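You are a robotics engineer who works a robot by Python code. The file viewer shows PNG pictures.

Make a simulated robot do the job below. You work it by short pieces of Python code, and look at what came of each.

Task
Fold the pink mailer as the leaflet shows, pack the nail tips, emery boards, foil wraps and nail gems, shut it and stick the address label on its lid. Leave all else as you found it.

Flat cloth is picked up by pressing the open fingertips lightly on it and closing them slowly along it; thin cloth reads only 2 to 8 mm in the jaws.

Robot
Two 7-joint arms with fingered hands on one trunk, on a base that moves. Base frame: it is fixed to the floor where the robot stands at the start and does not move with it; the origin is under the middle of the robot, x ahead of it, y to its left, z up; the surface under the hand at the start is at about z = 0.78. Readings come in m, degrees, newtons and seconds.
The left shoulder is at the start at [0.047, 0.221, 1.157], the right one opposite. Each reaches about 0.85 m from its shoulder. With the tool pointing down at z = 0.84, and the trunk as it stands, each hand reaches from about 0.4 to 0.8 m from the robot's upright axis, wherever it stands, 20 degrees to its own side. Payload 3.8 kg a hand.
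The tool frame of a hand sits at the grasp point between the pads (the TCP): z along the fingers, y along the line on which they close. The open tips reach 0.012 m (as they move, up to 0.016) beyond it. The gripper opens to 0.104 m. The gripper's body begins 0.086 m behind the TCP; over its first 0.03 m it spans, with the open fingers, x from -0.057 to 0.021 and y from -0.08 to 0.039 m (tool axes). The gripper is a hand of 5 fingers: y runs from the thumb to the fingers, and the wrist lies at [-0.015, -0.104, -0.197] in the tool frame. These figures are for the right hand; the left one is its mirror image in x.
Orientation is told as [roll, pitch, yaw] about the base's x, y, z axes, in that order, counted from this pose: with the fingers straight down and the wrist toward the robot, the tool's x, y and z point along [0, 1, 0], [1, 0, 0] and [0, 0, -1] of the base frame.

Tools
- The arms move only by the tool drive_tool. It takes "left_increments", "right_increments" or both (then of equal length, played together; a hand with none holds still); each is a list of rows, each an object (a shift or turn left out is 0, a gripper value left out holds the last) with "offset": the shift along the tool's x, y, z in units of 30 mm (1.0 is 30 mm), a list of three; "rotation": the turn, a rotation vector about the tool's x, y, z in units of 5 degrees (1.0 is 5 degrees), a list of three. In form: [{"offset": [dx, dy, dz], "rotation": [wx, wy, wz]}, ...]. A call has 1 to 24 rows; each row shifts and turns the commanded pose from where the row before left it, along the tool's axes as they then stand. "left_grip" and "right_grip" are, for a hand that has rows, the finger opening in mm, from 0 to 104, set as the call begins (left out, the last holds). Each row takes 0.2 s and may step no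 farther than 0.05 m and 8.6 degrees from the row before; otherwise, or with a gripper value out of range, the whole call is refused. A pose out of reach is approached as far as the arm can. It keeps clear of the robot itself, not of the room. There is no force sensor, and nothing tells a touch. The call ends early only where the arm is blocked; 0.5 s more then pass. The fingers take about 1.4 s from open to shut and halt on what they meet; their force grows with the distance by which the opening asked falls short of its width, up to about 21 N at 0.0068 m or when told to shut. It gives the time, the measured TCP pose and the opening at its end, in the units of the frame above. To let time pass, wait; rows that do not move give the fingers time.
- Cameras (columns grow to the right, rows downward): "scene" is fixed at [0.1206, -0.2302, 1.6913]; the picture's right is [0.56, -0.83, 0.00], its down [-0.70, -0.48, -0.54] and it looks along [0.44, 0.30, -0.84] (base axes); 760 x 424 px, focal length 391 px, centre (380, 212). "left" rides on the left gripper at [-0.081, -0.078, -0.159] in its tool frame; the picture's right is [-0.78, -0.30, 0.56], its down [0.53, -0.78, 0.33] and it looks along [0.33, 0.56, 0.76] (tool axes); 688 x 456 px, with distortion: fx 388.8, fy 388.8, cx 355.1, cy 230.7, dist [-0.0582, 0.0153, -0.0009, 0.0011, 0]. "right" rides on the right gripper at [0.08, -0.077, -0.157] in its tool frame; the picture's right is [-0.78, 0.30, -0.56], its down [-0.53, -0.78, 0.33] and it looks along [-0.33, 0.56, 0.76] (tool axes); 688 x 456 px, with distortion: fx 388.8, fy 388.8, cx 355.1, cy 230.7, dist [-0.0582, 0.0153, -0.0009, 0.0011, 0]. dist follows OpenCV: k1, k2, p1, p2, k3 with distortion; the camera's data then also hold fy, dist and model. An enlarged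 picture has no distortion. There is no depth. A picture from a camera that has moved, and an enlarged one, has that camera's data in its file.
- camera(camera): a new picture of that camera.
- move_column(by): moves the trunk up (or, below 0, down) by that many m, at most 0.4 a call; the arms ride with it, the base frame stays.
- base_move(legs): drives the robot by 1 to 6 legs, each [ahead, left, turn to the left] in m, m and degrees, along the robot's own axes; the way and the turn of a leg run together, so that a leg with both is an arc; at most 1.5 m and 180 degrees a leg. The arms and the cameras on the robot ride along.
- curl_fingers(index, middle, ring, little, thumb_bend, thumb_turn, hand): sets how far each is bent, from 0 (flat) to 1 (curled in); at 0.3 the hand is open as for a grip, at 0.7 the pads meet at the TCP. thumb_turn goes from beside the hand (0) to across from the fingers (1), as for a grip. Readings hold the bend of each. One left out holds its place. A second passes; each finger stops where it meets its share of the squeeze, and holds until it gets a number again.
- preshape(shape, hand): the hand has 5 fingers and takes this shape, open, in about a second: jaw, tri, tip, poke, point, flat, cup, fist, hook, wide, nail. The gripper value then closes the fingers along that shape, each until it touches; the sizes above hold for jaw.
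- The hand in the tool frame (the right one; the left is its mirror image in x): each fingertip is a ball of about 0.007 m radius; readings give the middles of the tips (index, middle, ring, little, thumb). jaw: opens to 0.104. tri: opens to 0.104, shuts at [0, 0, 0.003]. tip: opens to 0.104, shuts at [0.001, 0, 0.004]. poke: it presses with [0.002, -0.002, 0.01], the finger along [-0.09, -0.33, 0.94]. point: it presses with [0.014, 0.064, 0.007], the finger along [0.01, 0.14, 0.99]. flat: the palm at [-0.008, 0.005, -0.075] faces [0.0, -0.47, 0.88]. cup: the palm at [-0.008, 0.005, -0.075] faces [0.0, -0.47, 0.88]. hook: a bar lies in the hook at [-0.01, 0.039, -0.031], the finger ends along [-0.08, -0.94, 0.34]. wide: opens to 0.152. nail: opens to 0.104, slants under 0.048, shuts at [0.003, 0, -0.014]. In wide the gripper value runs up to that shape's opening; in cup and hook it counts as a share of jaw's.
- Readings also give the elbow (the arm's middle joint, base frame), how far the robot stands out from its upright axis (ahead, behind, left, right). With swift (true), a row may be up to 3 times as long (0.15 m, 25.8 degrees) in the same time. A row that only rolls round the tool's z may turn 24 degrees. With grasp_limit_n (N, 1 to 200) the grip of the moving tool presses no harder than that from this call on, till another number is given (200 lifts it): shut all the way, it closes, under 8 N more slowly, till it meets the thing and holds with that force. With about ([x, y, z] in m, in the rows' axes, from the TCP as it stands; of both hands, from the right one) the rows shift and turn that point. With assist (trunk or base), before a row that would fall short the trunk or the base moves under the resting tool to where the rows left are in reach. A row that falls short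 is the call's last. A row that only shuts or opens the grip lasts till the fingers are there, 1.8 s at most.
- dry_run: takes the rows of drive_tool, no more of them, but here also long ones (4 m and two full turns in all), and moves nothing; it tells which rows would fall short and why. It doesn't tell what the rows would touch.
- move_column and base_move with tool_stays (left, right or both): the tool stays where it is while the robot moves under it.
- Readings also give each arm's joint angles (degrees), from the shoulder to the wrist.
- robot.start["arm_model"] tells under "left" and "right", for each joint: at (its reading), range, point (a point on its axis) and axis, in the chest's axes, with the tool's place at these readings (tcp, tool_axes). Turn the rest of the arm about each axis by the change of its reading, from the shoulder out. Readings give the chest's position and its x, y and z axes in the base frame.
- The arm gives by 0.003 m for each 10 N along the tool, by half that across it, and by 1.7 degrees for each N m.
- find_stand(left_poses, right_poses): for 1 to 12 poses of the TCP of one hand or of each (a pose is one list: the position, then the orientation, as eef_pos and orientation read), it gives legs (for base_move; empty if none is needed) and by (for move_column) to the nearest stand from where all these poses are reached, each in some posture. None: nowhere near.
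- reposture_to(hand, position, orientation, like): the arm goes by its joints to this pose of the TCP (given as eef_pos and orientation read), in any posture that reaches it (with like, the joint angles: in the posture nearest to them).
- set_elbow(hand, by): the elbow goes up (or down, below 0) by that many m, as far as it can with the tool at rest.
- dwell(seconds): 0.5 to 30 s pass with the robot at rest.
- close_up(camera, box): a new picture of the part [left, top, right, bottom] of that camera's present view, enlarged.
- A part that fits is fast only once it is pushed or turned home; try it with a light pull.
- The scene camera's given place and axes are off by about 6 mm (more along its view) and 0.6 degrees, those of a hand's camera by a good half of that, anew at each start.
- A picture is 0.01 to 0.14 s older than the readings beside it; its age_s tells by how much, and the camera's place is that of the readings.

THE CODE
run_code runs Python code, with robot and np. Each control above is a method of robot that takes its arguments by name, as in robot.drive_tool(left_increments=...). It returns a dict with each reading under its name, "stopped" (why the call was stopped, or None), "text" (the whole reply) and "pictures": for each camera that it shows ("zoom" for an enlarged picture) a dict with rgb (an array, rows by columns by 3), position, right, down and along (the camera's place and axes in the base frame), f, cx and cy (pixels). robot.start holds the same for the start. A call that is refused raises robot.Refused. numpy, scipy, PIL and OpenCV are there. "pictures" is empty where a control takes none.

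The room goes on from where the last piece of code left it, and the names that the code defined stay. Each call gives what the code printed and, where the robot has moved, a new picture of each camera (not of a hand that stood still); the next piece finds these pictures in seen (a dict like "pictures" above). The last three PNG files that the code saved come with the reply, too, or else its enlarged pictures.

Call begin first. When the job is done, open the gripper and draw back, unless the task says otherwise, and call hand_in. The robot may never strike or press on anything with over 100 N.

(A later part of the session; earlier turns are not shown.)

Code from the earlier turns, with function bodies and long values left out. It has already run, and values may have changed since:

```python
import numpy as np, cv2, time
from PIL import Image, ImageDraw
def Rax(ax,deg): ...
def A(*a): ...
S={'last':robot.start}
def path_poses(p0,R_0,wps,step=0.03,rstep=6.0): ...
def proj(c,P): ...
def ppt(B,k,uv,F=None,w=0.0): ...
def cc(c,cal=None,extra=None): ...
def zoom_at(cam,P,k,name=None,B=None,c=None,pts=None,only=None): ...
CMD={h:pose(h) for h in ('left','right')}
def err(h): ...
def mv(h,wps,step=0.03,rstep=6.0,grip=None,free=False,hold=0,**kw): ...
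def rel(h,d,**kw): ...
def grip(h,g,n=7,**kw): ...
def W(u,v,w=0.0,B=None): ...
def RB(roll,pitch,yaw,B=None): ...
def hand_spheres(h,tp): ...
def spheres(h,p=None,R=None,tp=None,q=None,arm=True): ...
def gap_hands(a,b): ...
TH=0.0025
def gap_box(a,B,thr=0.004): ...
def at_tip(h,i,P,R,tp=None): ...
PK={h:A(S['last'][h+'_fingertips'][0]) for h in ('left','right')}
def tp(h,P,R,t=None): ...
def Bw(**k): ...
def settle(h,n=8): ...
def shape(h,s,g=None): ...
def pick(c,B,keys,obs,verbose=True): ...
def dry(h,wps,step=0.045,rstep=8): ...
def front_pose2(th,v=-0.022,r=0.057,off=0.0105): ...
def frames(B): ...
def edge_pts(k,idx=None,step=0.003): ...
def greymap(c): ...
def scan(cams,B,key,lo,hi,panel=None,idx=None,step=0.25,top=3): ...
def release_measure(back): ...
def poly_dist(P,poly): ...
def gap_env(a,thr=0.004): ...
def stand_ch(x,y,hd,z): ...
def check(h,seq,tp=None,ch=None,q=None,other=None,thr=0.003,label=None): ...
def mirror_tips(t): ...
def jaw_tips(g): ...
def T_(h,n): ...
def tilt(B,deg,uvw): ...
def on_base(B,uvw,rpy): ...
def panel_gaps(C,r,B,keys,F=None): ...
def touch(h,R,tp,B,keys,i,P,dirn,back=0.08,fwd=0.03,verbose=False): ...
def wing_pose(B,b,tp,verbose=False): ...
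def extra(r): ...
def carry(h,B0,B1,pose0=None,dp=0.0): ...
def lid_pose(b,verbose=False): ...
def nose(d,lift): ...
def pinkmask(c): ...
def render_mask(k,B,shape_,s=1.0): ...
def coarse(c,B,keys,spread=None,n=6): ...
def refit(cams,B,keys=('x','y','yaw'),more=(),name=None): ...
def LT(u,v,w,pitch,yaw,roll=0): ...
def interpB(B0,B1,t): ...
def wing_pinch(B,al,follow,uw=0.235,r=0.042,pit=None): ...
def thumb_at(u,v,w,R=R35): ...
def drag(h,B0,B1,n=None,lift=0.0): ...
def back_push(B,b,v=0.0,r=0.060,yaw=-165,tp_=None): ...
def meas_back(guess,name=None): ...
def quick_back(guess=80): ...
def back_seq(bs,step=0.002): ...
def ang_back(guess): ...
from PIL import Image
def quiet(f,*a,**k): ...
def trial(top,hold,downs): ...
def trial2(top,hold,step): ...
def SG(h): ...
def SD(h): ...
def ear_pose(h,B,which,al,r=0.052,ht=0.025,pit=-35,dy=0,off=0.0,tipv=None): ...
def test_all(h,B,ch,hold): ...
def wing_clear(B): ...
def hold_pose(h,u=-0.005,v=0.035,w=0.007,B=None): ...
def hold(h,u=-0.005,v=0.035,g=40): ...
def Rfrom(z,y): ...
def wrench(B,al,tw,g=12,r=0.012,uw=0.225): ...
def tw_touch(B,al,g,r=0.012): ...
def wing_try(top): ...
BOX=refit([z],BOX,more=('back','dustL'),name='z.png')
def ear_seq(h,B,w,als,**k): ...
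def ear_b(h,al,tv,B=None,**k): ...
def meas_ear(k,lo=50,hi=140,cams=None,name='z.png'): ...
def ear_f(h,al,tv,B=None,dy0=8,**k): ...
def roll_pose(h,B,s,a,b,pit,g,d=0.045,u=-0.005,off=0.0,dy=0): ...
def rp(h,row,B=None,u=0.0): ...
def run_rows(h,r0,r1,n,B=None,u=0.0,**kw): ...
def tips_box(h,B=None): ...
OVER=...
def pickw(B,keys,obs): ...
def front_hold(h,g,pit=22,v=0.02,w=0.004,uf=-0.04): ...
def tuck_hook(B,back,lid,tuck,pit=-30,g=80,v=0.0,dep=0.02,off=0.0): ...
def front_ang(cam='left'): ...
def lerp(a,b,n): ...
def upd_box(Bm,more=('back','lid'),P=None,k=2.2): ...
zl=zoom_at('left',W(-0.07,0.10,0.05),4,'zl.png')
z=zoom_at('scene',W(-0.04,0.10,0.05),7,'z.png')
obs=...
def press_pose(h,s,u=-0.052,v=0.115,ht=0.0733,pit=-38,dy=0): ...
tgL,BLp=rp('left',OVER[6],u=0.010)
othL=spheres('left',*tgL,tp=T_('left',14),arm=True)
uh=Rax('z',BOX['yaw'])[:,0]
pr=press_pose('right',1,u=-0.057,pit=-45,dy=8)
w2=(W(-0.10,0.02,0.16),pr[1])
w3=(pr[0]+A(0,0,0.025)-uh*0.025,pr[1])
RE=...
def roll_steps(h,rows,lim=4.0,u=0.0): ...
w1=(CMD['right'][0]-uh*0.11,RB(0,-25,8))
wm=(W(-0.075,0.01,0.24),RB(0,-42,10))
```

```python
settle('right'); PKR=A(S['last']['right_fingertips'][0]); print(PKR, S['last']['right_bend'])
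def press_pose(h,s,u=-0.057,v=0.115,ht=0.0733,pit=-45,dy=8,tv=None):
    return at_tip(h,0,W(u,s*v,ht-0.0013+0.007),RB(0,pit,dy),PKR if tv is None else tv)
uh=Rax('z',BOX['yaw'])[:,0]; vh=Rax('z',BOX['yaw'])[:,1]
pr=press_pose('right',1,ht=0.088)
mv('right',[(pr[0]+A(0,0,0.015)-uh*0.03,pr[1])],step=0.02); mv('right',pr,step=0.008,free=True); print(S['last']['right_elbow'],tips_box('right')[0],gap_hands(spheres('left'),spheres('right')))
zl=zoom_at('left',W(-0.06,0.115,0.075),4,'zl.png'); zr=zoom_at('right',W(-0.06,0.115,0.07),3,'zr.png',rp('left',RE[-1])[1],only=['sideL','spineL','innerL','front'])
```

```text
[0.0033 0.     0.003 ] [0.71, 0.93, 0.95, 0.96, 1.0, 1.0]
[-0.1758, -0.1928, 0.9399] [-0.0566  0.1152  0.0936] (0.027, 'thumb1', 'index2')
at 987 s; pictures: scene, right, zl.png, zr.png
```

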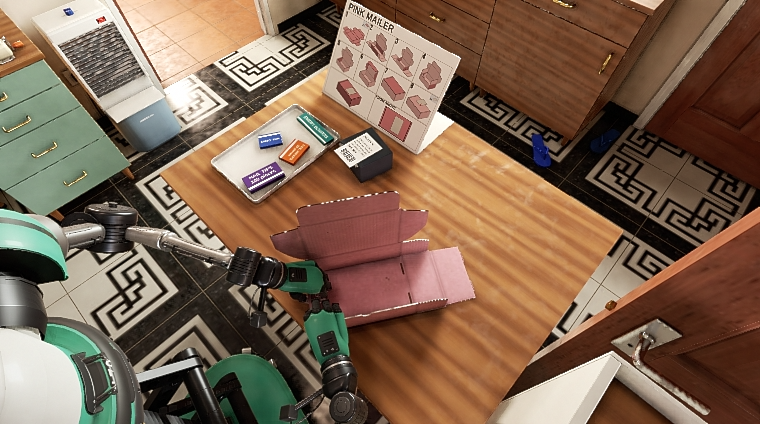

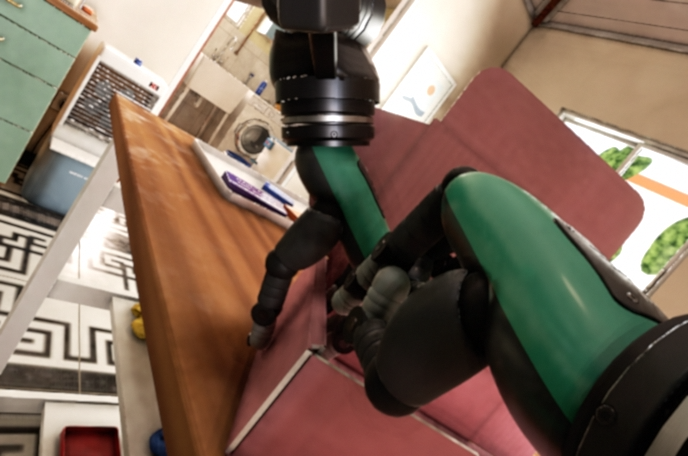

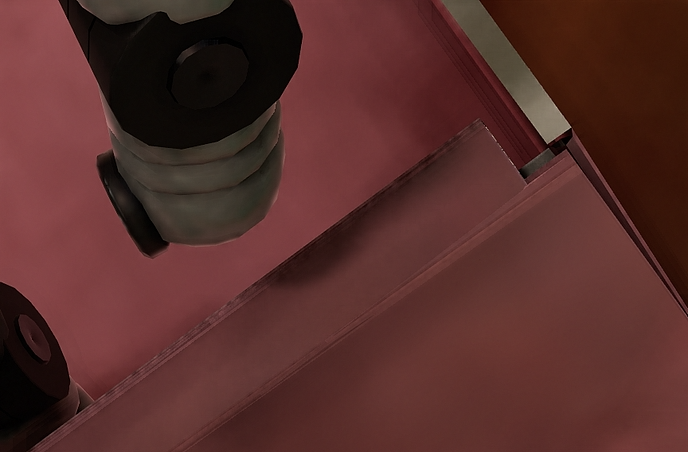

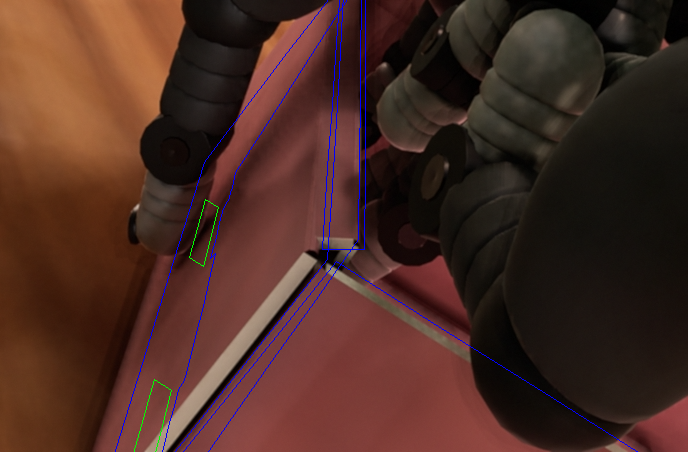

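```python
for ht in (0.080,0.076,0.073,0.070):
    mv('right',press_pose('right',1,v=0.1165,ht=ht),step=0.002,hold=1); print(ht,'err',err('right')[0].round(1),'tip',tips_box('right')[0],S['last']['right_bend'][0],'Lopen',S['last']['left_opening'])
zl=zoom_at('left',W(-0.06,0.115,0.075),4,'zl.png'); zr=zoom_at('right',W(-0.06,0.115,0.07),3,'zr.png')
```

```text
0.08 err [-0.2 -0.5 -1.4] tip [-0.0575  0.1163  0.0843] 0.71 Lopen 0.0083
0.076 err [ 0.4  0.  -0.1] tip [-0.0554  0.1149  0.0821] 0.71 Lopen 0.0083
0.073 err [ 0.5 -0.3  0.7] tip [-0.0544  0.1154  0.0804] 0.7 Lopen 0.0083
0.07 err [0.9 0.1 3.3] tip [-0.0558  0.1145  0.0803] 0.7 Lopen 0.0083
at 991 s; pictures: scene, right, zl.png, zr.png
```

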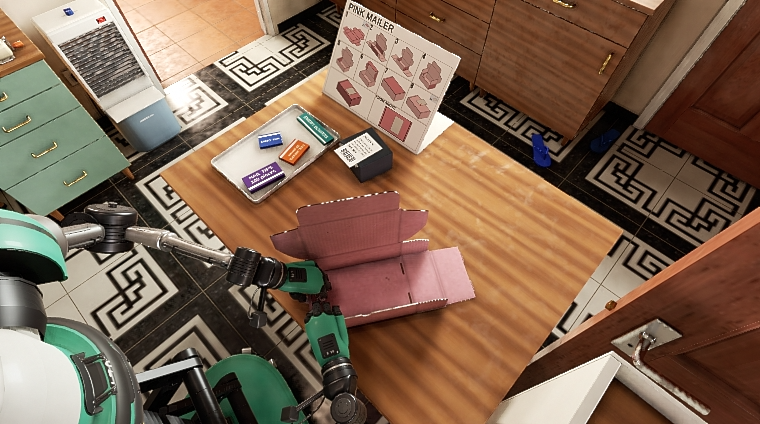

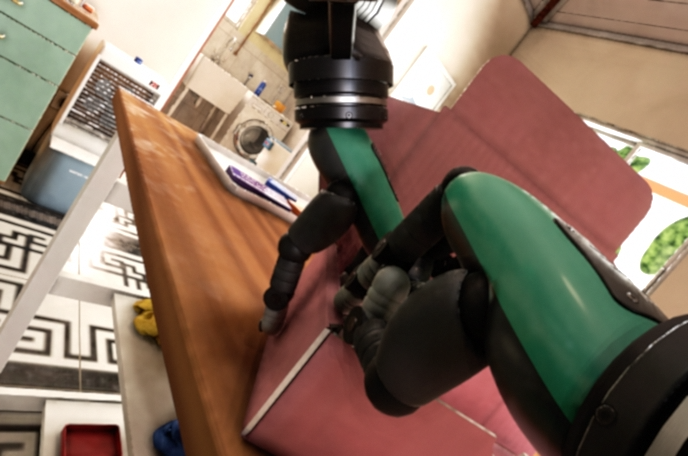

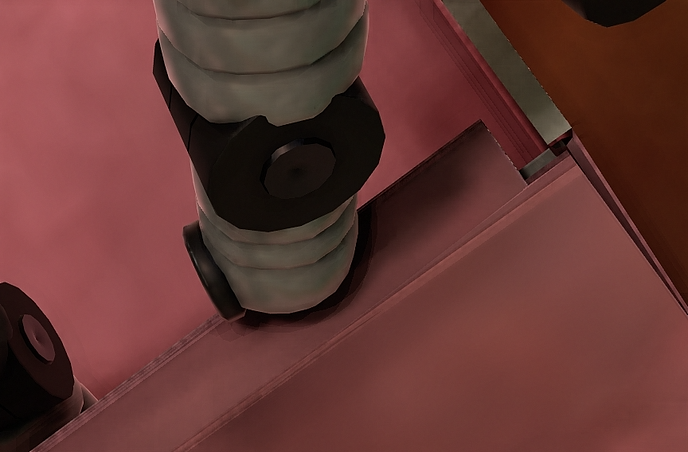

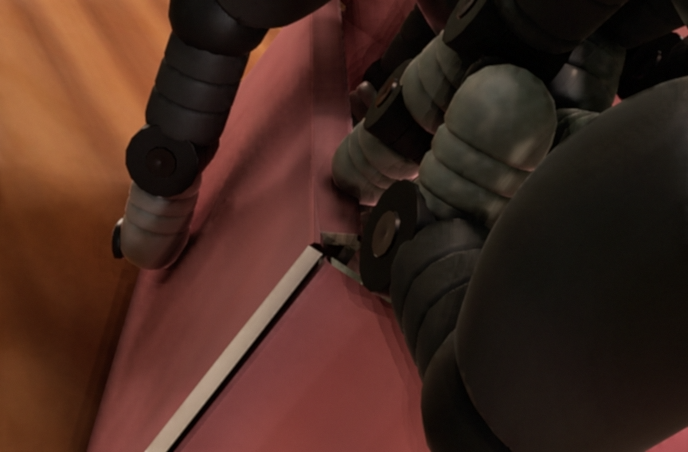

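```python
def st_(lab): print(lab,'Rerr',err('right')[0].round(1),'tip',tips_box('right')[0],'Lopen',S['last']['left_opening'],'Lerr',err('left')[0].round(1),tips_box('left')[[1,4],1].tolist())
rel('left',-vh*0.002,grip=17,hold=3); st_('loose')
zr=zoom_at('right',W(-0.07,0.115,0.07),5,'zr0.png')
mv('right',press_pose('right',1,v=0.1165,ht=0.067),step=0.0015,hold=2); st_('press')
zl=zoom_at('left',W(-0.06,0.115,0.075),4,'zl.png'); zr=zoom_at('right',W(-0.07,0.115,0.07),5,'zr.png')
```

```text
loose Rerr [0.2 0.6 1.7] tip [-0.0559  0.1153  0.0787] Lopen 0.0159 Lerr [ 0.7 -1.6  1. ] [0.097, 0.1311]
press Rerr [0.2 0.9 5.2] tip [-0.0573  0.1158  0.0777] Lopen 0.0166 Lerr [ 0.6 -1.4  0.7] [0.098, 0.1313]
at 994 s; pictures: scene, left, zr0.png, zl.png, zr.png
```

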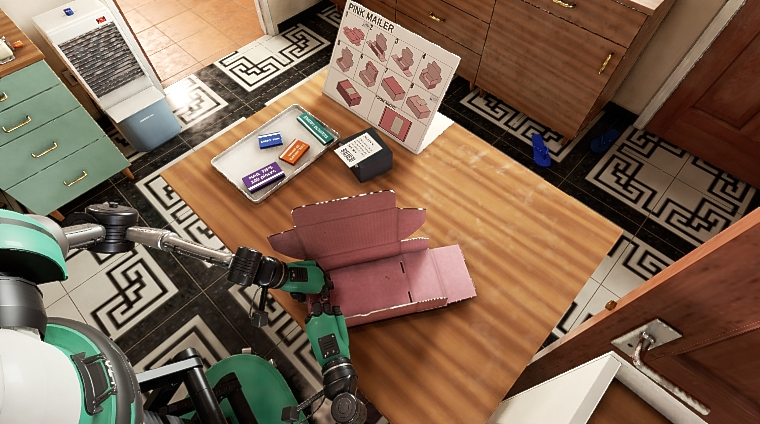

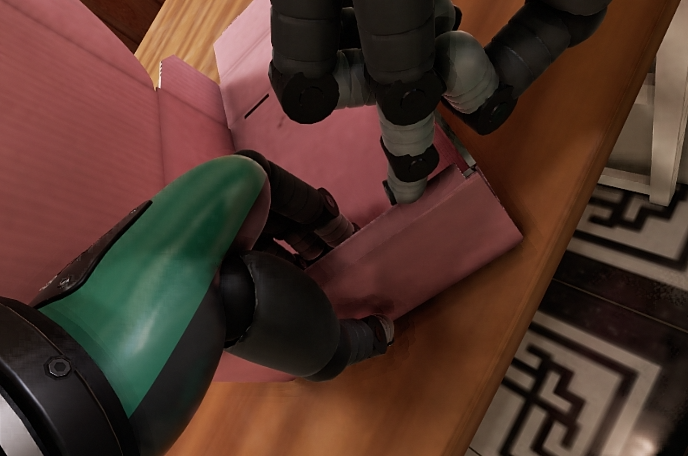

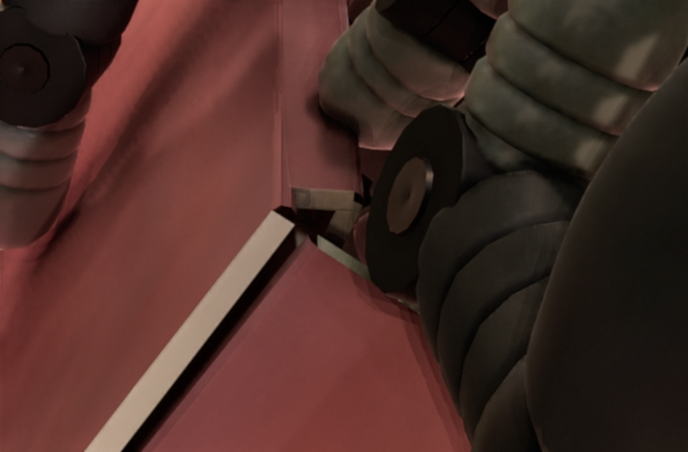

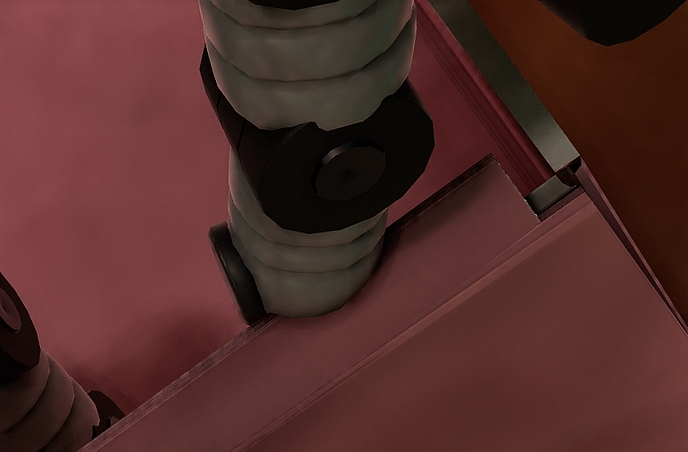

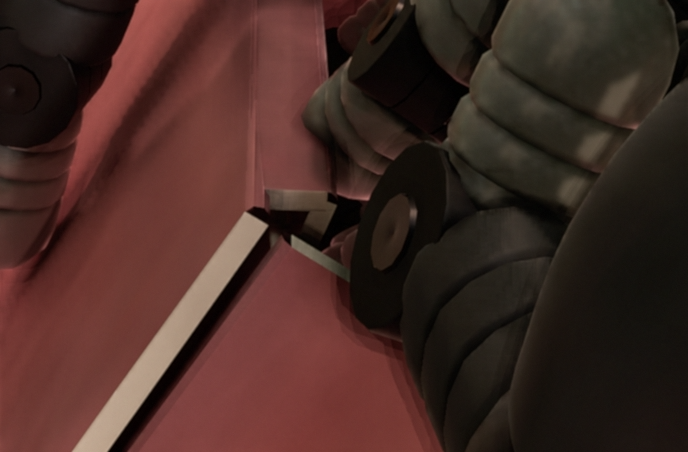

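```python
def draw_profile(c,B,X,u,col,I=None,dz=A(0,0,0)):
    sg=1 if X=='L' else -1; I=I or Image.fromarray(c['rgb']).convert('RGB'); d=ImageDraw.Draw(I); F=frames(B); k=cc(c)
    for n,(a,b),uu in (('side',(0.12,0.192),0.077),('spine',(0.192,0.199),0.073),('inner',(0.199,0.269),0.073)):
        P=[ppt(B,n+X,[(u*uu,sg*vv)],F,w=ww)[0]+dz for vv,ww in ((a,0),(b,0),(b,-TH),(a,-TH),(a,0))]
        d.line([tuple(x) for x in proj(k,np.array(P))],fill=col)
    P=ppt(B,'front',[(-0.148,sg*0.117),(-0.148,sg*0.05)],F,w=-TH)+dz; d.line([tuple(x) for x in proj(k,P)],fill=col)
    return I
I=draw_profile(zr,Bw(sideL=90,spineL=90,innerL=90,front=89),'L',-1,(0,255,0)); draw_profile(zr,Bw(sideL=90,spineL=56,innerL=120,front=89),'L',-1,(0,160,255),I); I.save('zr.png')
I=draw_profile(zl,Bw(sideL=90,spineL=90,innerL=90,front=89),'L',-1,(0,255,0)); draw_profile(zl,Bw(sideL=90,spineL=56,innerL=120,front=89),'L',-1,(0,160,255),I); I.save('zl.png')
z=zoom_at('scene',W(0.06,0.115,0.06),8,'z.png')
```

```text
at 994 s; pictures: zr.png, zl.png, z.png
```

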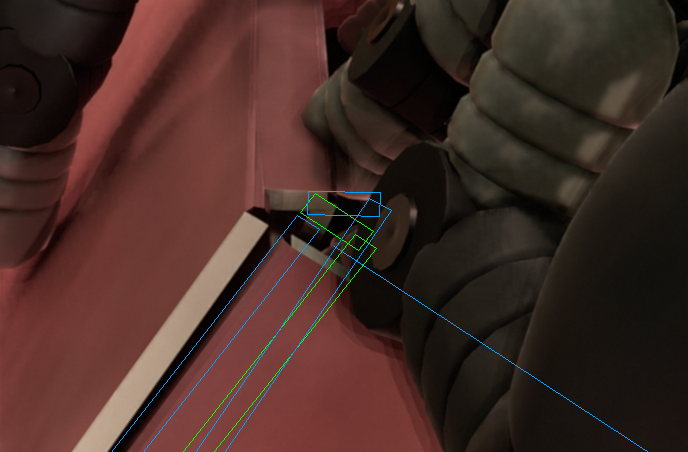

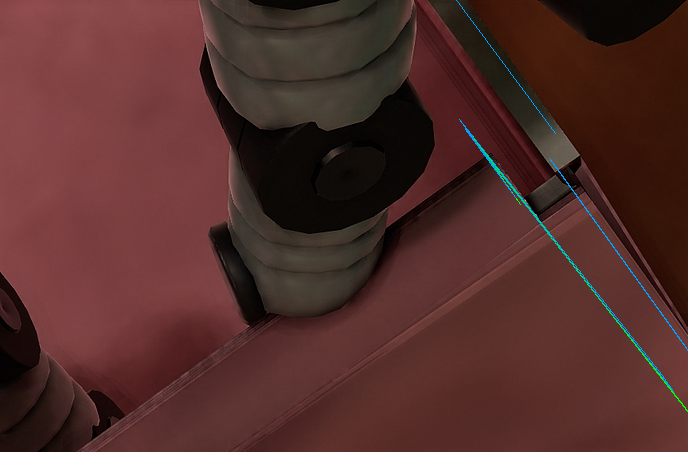

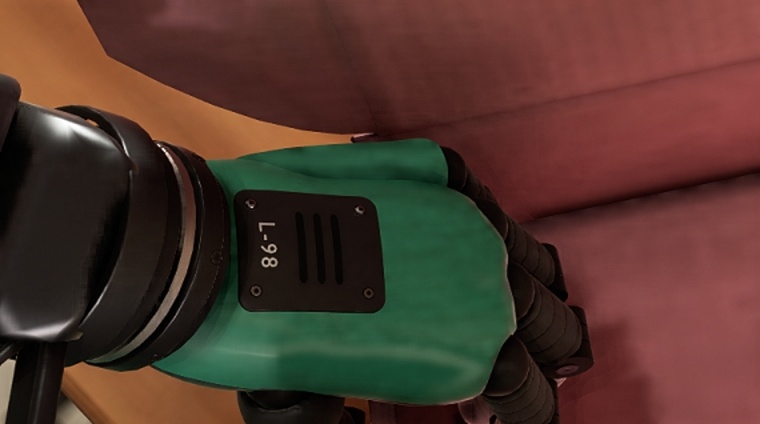

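```python
mv('right',press_pose('right',1,v=0.118,ht=0.088),step=0.004,free=True)
grip('left',0,8,grasp_limit_n=5); st_('pinch5')
Bm=Bw(sideL=90,spineL=54,innerL=124)
upd_box(Bm,more=('back','lid'))
zr=zoom_at('right',W(-0.07,0.115,0.07),5); draw_profile(zr,Bw(sideL=90,spineL=54,innerL=124,front=89),'L',-1,(0,160,255)).save('zr.png'); print(tips_box('left'))
```

```text
pinch5 Rerr [-0.4 -0.2 -0.6] tip [-0.058   0.1167  0.0932] Lopen 0.0147 Lerr [ 0.8 -1.4  0.6] [0.1001, 0.1243]
{'x': 0.3837, 'y': -0.0095, 'yaw': 47.2349, 'back': 85.5898, 'lid': 2.3812} n 56 med 0.21
[[-0.0076  0.1056  0.0204]
 [ 0.0104  0.104   0.0207]
 [ 0.0254  0.1048  0.0242]
 [ 0.0414  0.1042  0.0361]
 [-0.0015  0.1283  0.0223]]
at 997 s; pictures: scene, right, z.png, zr.png
```

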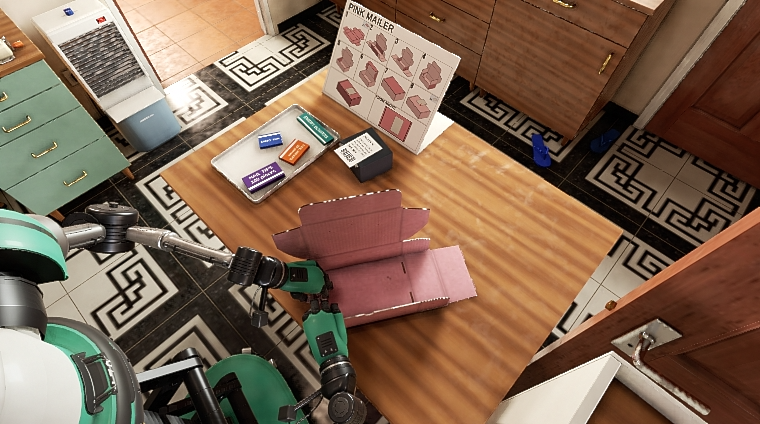

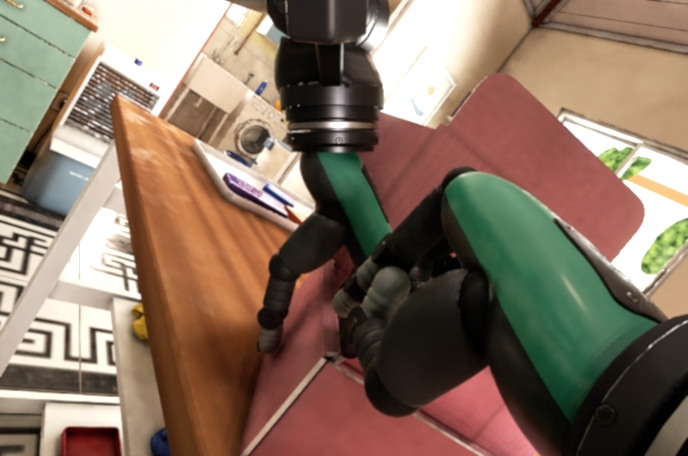

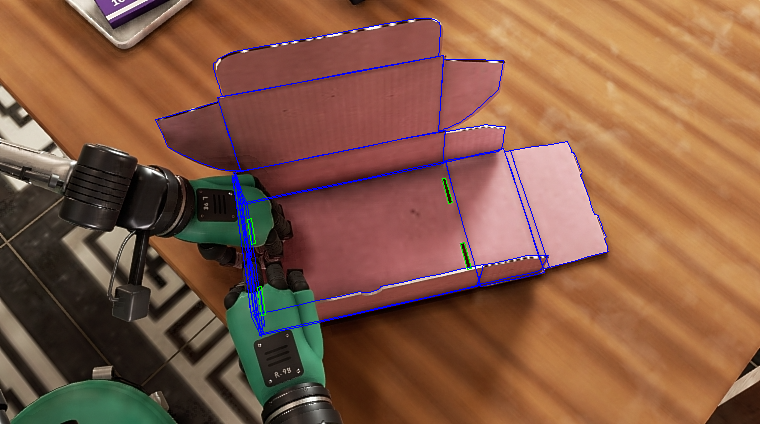

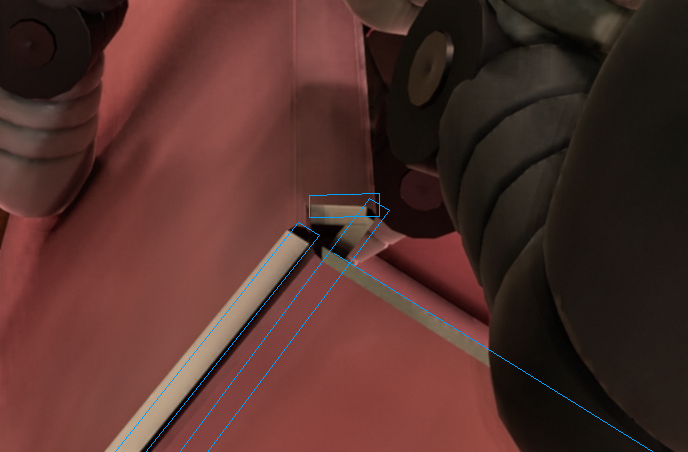

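```python
ims=[]
mv('right',press_pose('right',1,v=0.1205,ht=0.082),step=0.004,free=True)
for ht,v in ((0.076,0.1198),(0.072,0.119),(0.069,0.1185),(0.066,0.118)):
    mv('right',press_pose('right',1,v=v,ht=ht),step=0.0015,hold=2); st_(str(ht))
    zr=zoom_at('right',W(-0.07,0.115,0.07),6); ims.append(zr['rgb'][60:400,170:520])
Image.fromarray(np.hstack(ims)).save('zr.png')
```

```text
0.076 Rerr [-0.4  0.2 -0.5] tip [-0.0575  0.1187  0.0814] Lopen 0.0087 Lerr [ 0.8 -1.5  0.5] [0.1067, 0.1275]
0.072 Rerr [-0.7 -0.2  2.2] tip [-0.058   0.1179  0.0801] Lopen 0.0079 Lerr [ 0.8 -1.9  0.5] [0.1064, 0.1272]
0.069 Rerr [-0.9 -0.6  2.3] tip [-0.0556  0.1183  0.0786] Lopen 0.0081 Lerr [ 0.8 -2.   0.5] [0.1063, 0.128]
0.066 Rerr [-1.5  0.1  5. ] tip [-0.0554  0.1187  0.0783] Lopen 0.0081 Lerr [ 0.6 -2.   0.6] [0.1065, 0.127]
at 1003 s; pictures: scene, right, left, zr.png
```

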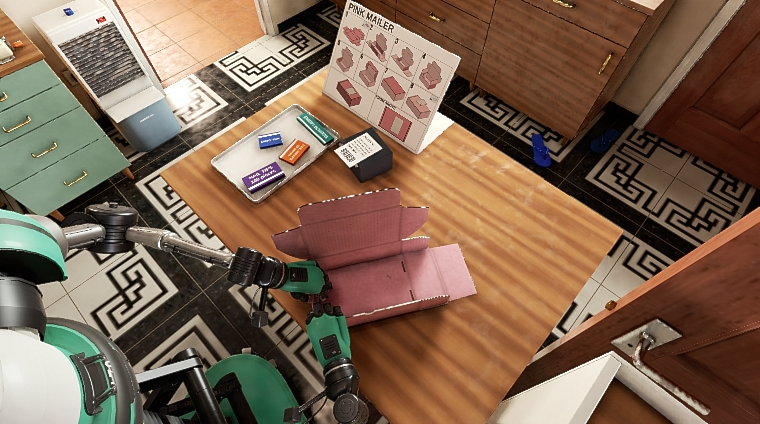

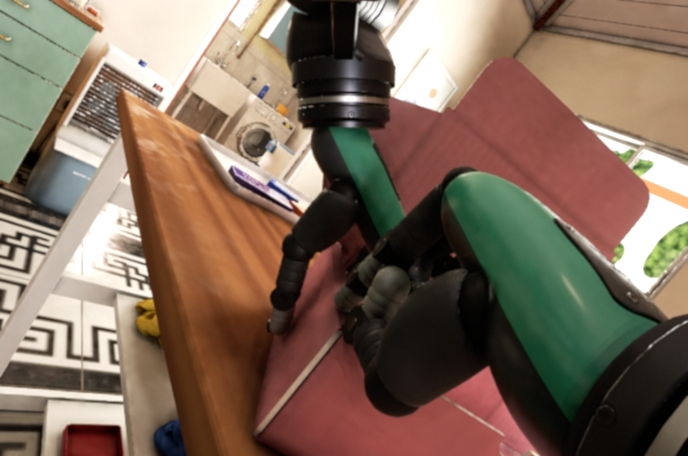

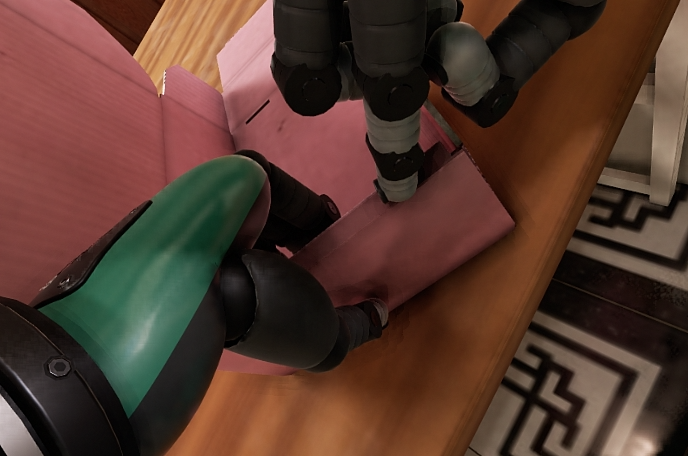

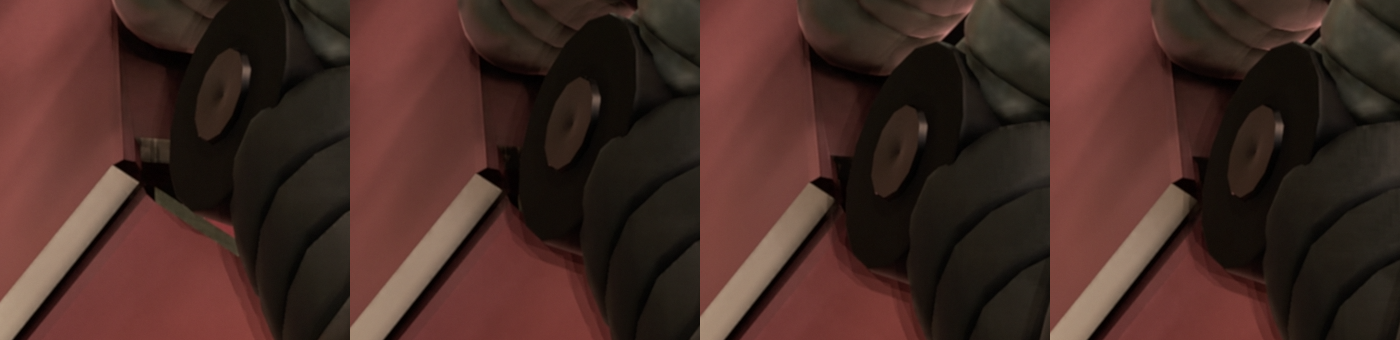

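```python
zl=zoom_at('left',W(-0.06,0.115,0.075),5,'zl0.png')
mv('right',press_pose('right',1,v=0.112,ht=0.09),step=0.004,free=True); st_('up')
zr=zoom_at('right',W(-0.07,0.115,0.07),5); draw_profile(zr,Bw(sideL=90,spineL=54,innerL=124,front=89),'L',-1,(0,160,255)).save('zr.png')
zl=zoom_at('left',W(-0.06,0.115,0.075),5,'zl.png')
```

```text
up Rerr [0.5 0.1 0.6] tip [-0.0563  0.1103  0.0966] Lopen 0.0085 Lerr [ 0.9 -1.9  0.9] [0.1065, 0.1274]
at 1005 s; pictures: scene, right, zl0.png, zr.png, zl.png
```

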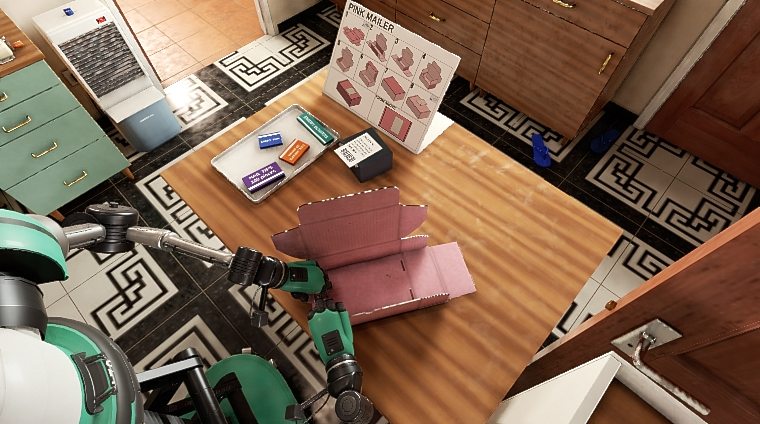

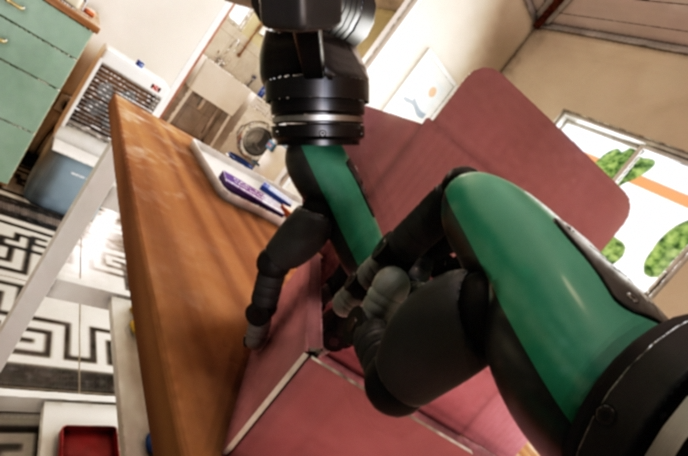

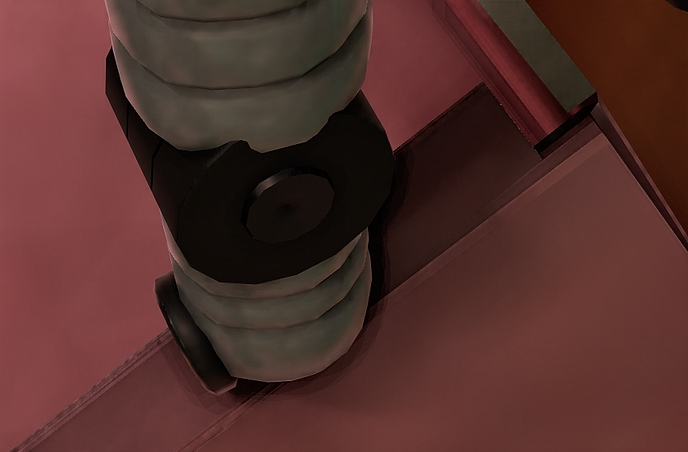

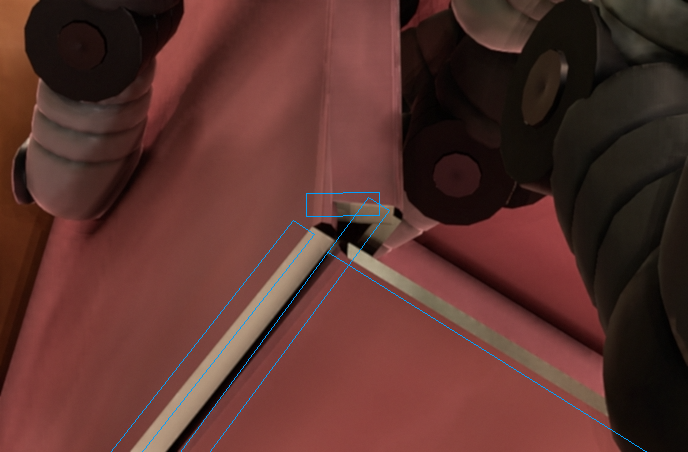

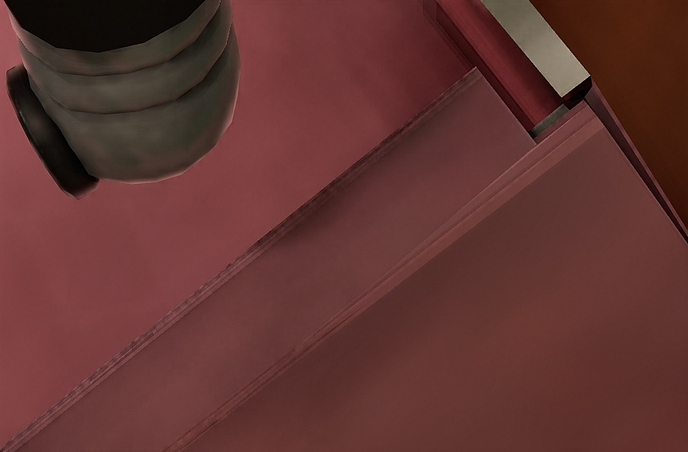

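```python
upd_box(Bw(sideL=90,spineL=62,innerL=118),more=('back','lid'))
uh=Rax('z',BOX['yaw'])[:,0]; vh=Rax('z',BOX['yaw'])[:,1]
I=draw_profile(zr,Bw(sideL=90,spineL=62,innerL=118,front=89),'L',-1,(0,160,255)); I.save('zr0.png')
mv('right',press_pose('right',1,v=0.1155,ht=0.083),step=0.003,free=True); st_('above')
for ht,v in ((0.076,0.1155),(0.072,0.1155),(0.068,0.115),(0.065,0.1148)):
    mv('right',press_pose('right',1,v=v,ht=ht),step=0.0015,hold=1); st_(str(ht))
zl=zoom_at('left',W(-0.06,0.115,0.075),5,'zl.png'); zr=zoom_at('right',W(-0.07,0.115,0.07),5,'zr.png')
```

```text
{'x': 0.3866, 'y': -0.0072, 'yaw': 48.8839, 'back': 85.3757, 'lid': 3.0437} n 59 med 0.23
above Rerr [-0.4 -0.5 -0.7] tip [-0.0578  0.1141  0.0877] Lopen 0.0085 Lerr [ 0.9 -1.9  0.9] [0.1069, 0.1279]
0.076 Rerr [-0.1  1.4 -0.4] tip [-0.0552  0.1146  0.0821] Lopen 0.0085 Lerr [ 0.8 -1.9  0.6] [0.1069, 0.128]
0.072 Rerr [-0.8 -1.3  2.2] tip [-0.0577  0.1134  0.0807] Lopen 0.008 Lerr [ 0.6 -1.9  0.6] [0.1074, 0.1282]
0.068 Rerr [ 0.6 -0.2  3.7] tip [-0.0537  0.1132  0.0788] Lopen 0.006 Lerr [ 0.5 -1.7  1. ] [0.1076, 0.1284]
0.065 Rerr [-0.  -1.   6.4] tip [-0.0561  0.1127  0.0781] Lopen 0.0058 Lerr [ 0.3 -1.8  1. ] [0.1069, 0.1285]
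at 1011 s; pictures: scene, right, zr0.png, zl.png, zr.png
```

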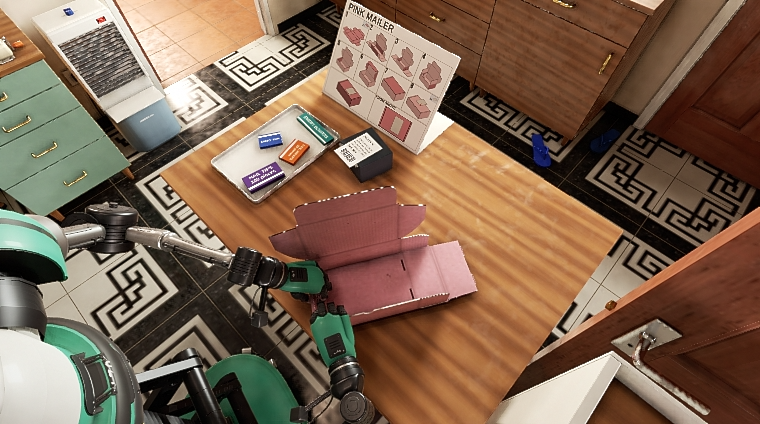

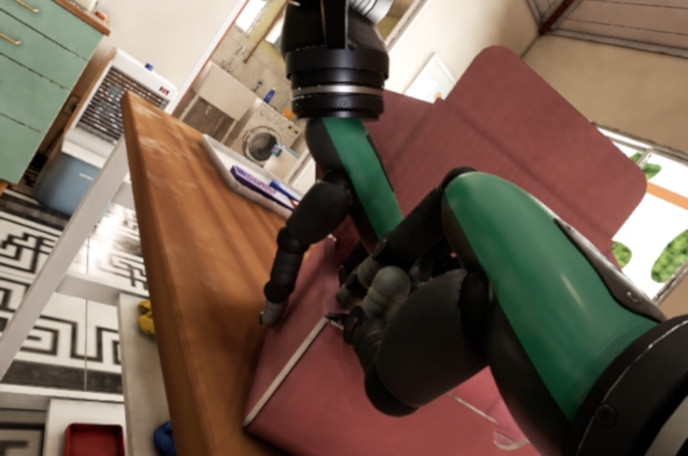

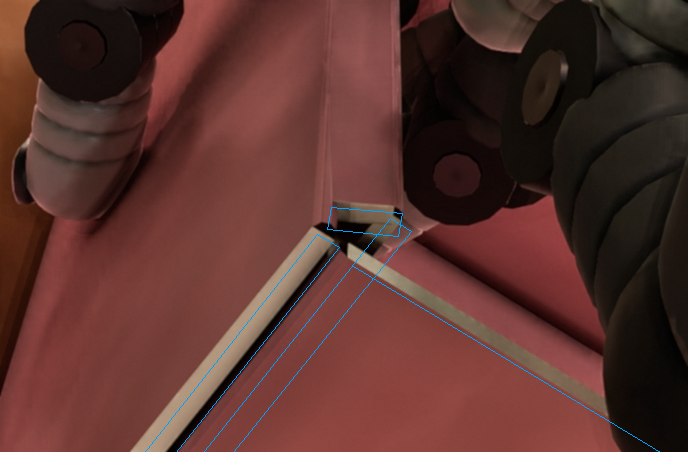

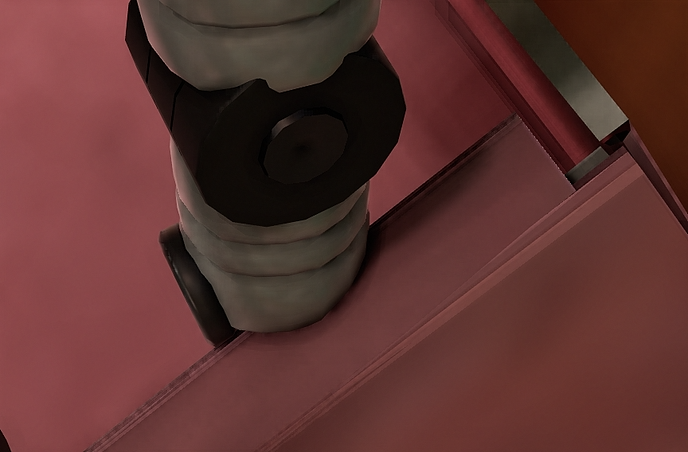

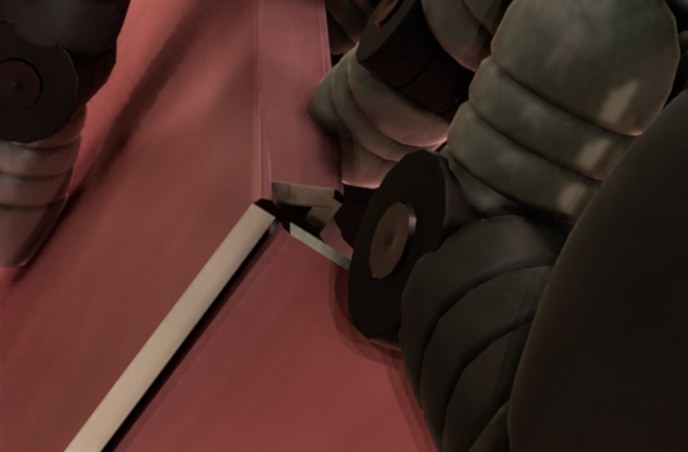

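```python
ims=[]
def snap():
    zr=zoom_at('right',W(-0.07,0.115,0.07),6); ims.append(zr['rgb'][60:400,170:520])
mv('right',press_pose('right',1,v=0.1165,ht=0.0705),step=0.0015,hold=1); st_('light'); snap()
grip('left',20,5,grasp_limit_n=200); st_('open'); snap()
mv('right',press_pose('right',1,v=0.1175,ht=0.067),step=0.0015,hold=1); st_('press'); snap()
for i in range(4):
    grip('left',0,3,grasp_limit_n=7); st_('close')
snap()
Image.fromarray(np.hstack(ims)).save('zr.png')
```

```text
light Rerr [ 1.2 -0.4  0.6] tip [-0.0553  0.1141  0.0777] Lopen 0.0065 Lerr [ 0.5 -1.9  0.9] [0.1071, 0.1287]
open Rerr [-1.1  0.4 -0.4] tip [-0.0557  0.1175  0.0763] Lopen 0.0209 Lerr [ 0.7 -1.9  1. ] [0.0998, 0.1366]
press Rerr [0.3 0.6 0.2] tip [-0.0561  0.1171  0.0732] Lopen 0.0195 Lerr [ 0.6 -1.7  1. ] [0.1004, 0.1368]
close Rerr [0.7 0.2 0.2] tip [-0.0562  0.1165  0.0732] Lopen 0.015 Lerr [ 0.7 -1.7  0.5] [0.1052, 0.1295]
close Rerr [0.3 0.7 0.1] tip [-0.056   0.1172  0.0731] Lopen 0.0132 Lerr [ 0.8 -1.6  0.7] [0.1059, 0.1296]
close Rerr [ 0.5  0.8 -0.1] tip [-0.0569  0.1172  0.0714] Lopen 0.0132 Lerr [ 0.5 -1.9  0.6] [0.106, 0.1294]
close Rerr [ 0.5  0.7 -0.1] tip [-0.0553  0.1167  0.0726] Lopen 0.0128 Lerr [ 0.7 -1.7  0.6] [0.1059, 0.1294]
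at 1020 s; pictures: scene, right, left, zr.png
```

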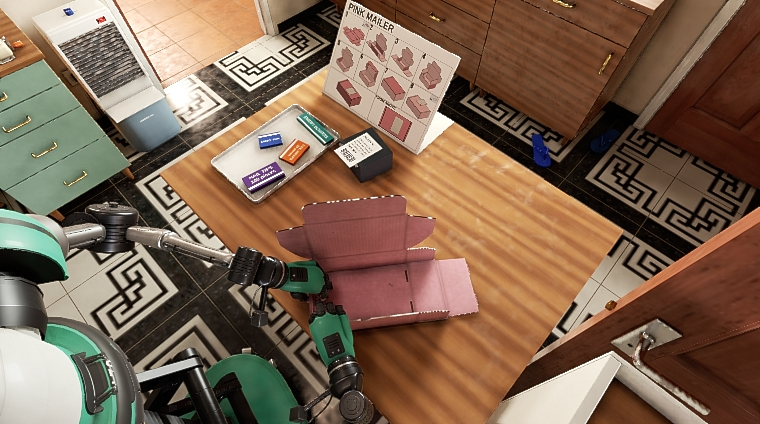

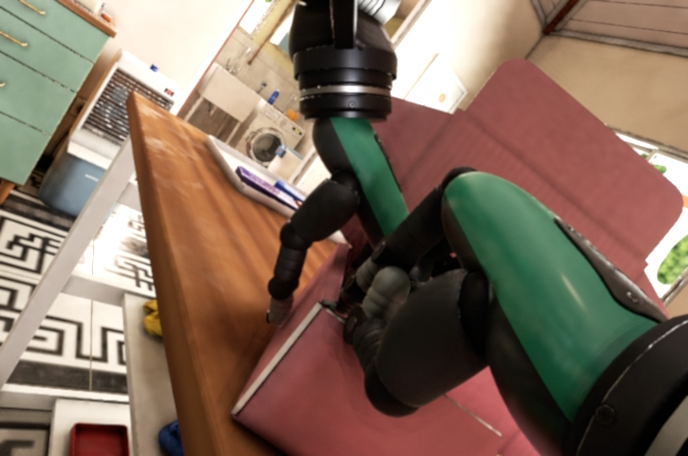

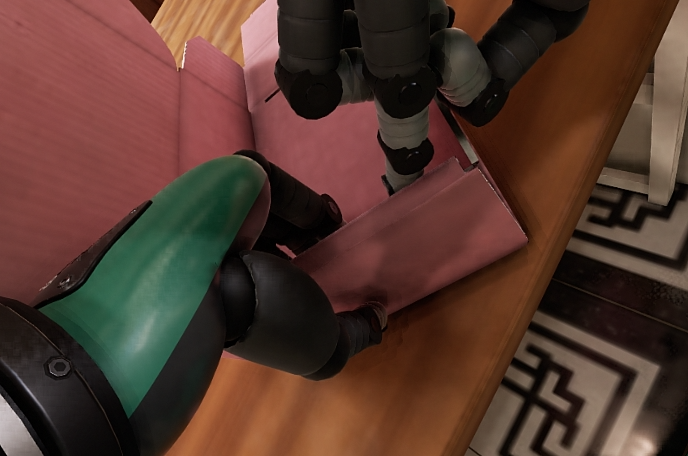

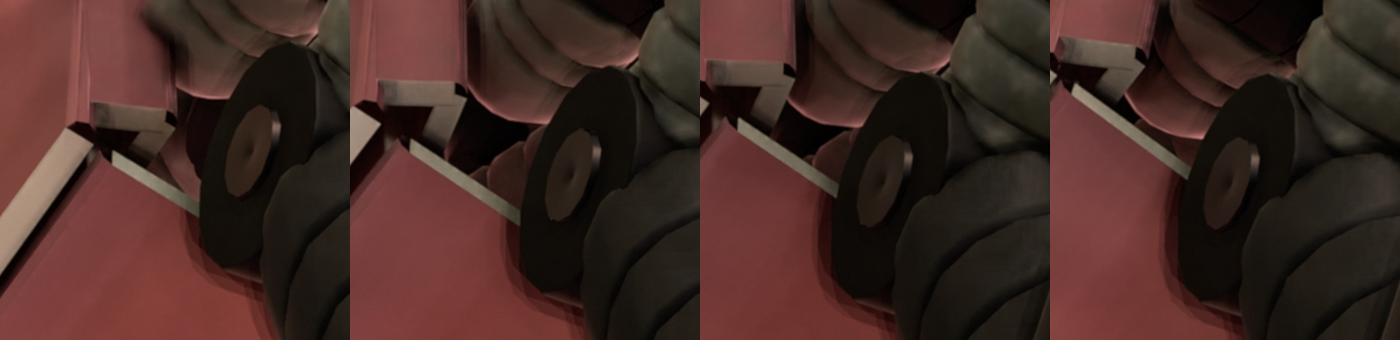

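```python
rel('right',A(0,0,0.035),step=0.008,free=True); rel('right',-uh*0.06+A(0,0,0.03)-vh*0.04,step=0.02,free=True)
grip('left',40,5,grasp_limit_n=200); rel('left',A(0,0,0.04)-vh*0.006,step=0.01,grip=55); rel('left',(0,0,0.065),step=0.015,free=True)
shape('left','tri',55); TRIL=A(S['last']['left_fingertips']); print(TRIL,S['last']['left_bend'])
BOX['yaw']=42
upd_box(Bw(sideL=82,spineL=40,innerL=90),more=('back','lid'))
for n,c_,r_ in hand_spheres('left',TRIL):
    if n.startswith('ring') or n.startswith('little'): print(n,c_.round(4),round(r_,4))
zr=zoom_at('right',W(-0.0,0.115,0.11),2,'zr.png')
```

```text
[[-0.0081  0.0342  0.0036]
 [ 0.0094  0.0353  0.0049]
 [ 0.0244 -0.0066 -0.0546]
 [ 0.0364 -0.0073 -0.0622]
 [-0.0003 -0.0354  0.0034]] [0.49, 0.49, 0.95, 0.96, 0.5, 1.0]
{'x': 0.3768, 'y': -0.0103, 'yaw': 44.9419, 'back': 84.2654, 'lid': 3.254} n 61 med 0.4
ring1 [ 0.026  0.028 -0.082] 0.0095
ring1 [ 0.0259  0.0275 -0.0768] 0.0094
ring1 [ 0.0257  0.0271 -0.0716] 0.0093
ring1 [ 0.0256  0.0266 -0.0664] 0.0092
ring1 [ 0.0255  0.0262 -0.0612] 0.0091
ring1 [ 0.0254  0.0257 -0.056 ] 0.0089
ring1 [ 0.0252  0.0253 -0.0508] 0.0088
ring1 [ 0.0251  0.0248 -0.0456] 0.0087
ring1 [ 0.025   0.0244 -0.0404] 0.0086
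ring1 [ 0.0248  0.0239 -0.0352] 0.0085
ring2 [ 0.0248  0.0239 -0.0352] 0.008
ring2 [ 0.0247  0.0187 -0.0354] 0.008
ring2 [ 0.0245  0.0135 -0.0356] 0.008
ring2 [ 0.0244  0.0083 -0.0358] 0.008
ring2 [ 0.0243  0.0031 -0.036 ] 0.008
ring2 [ 0.0241 -0.002  -0.0362] 0.008
ring3 [ 0.0241 -0.002  -0.0362] 0.0075
ring3 [ 0.0242 -0.0032 -0.0408] 0.0074
ring3 [ 0.0243 -0.0043 -0.0454] 0.0072
ring3 [ 0.0243 -0.0055 -0.05  ] 0.0071
ring3 [ 0.0244 -0.0066 -0.0546] 0.007
little1 [ 0.04   0.02  -0.086] 0.0095
little1 [ 0.0397  0.0201 -0.0806] 0.0094
little1 [ 0.0393  0.0203 -0.0752] 0.0092
little1 [ 0.039   0.0204 -0.0698] 0.0091
little1 [ 0.0386  0.0205 -0.0643] 0.0089
little1 [ 0.0383  0.0207 -0.0589] 0.0088
little1 [ 0.0379  0.0208 -0.0535] 0.0086
little1 [ 0.0376  0.0209 -0.0481] 0.0085
little2 [ 0.0376  0.0209 -0.0481] 0.008
little2 [ 0.0372  0.0157 -0.0475] 0.008
little2 [ 0.0367  0.0105 -0.0469] 0.008
little2 [ 0.0363  0.0053 -0.0464] 0.008
little2 [ 0.0359  0.0001 -0.0458] 0.008
little3 [ 0.0359  0.0001 -0.0458] 0.0075
little3 [ 0.036  -0.0017 -0.0499] 0.0074
little3 [ 0.0361 -0.0036 -0.054 ] 0.0072
little3 [ 0.0363 -0.0054 -0.0581] 0.0071
little3 [ 0.0364 -0.0073 -0.0622] 0.007
at 1031 s; pictures: scene, right, left, z.png, zr.png
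```

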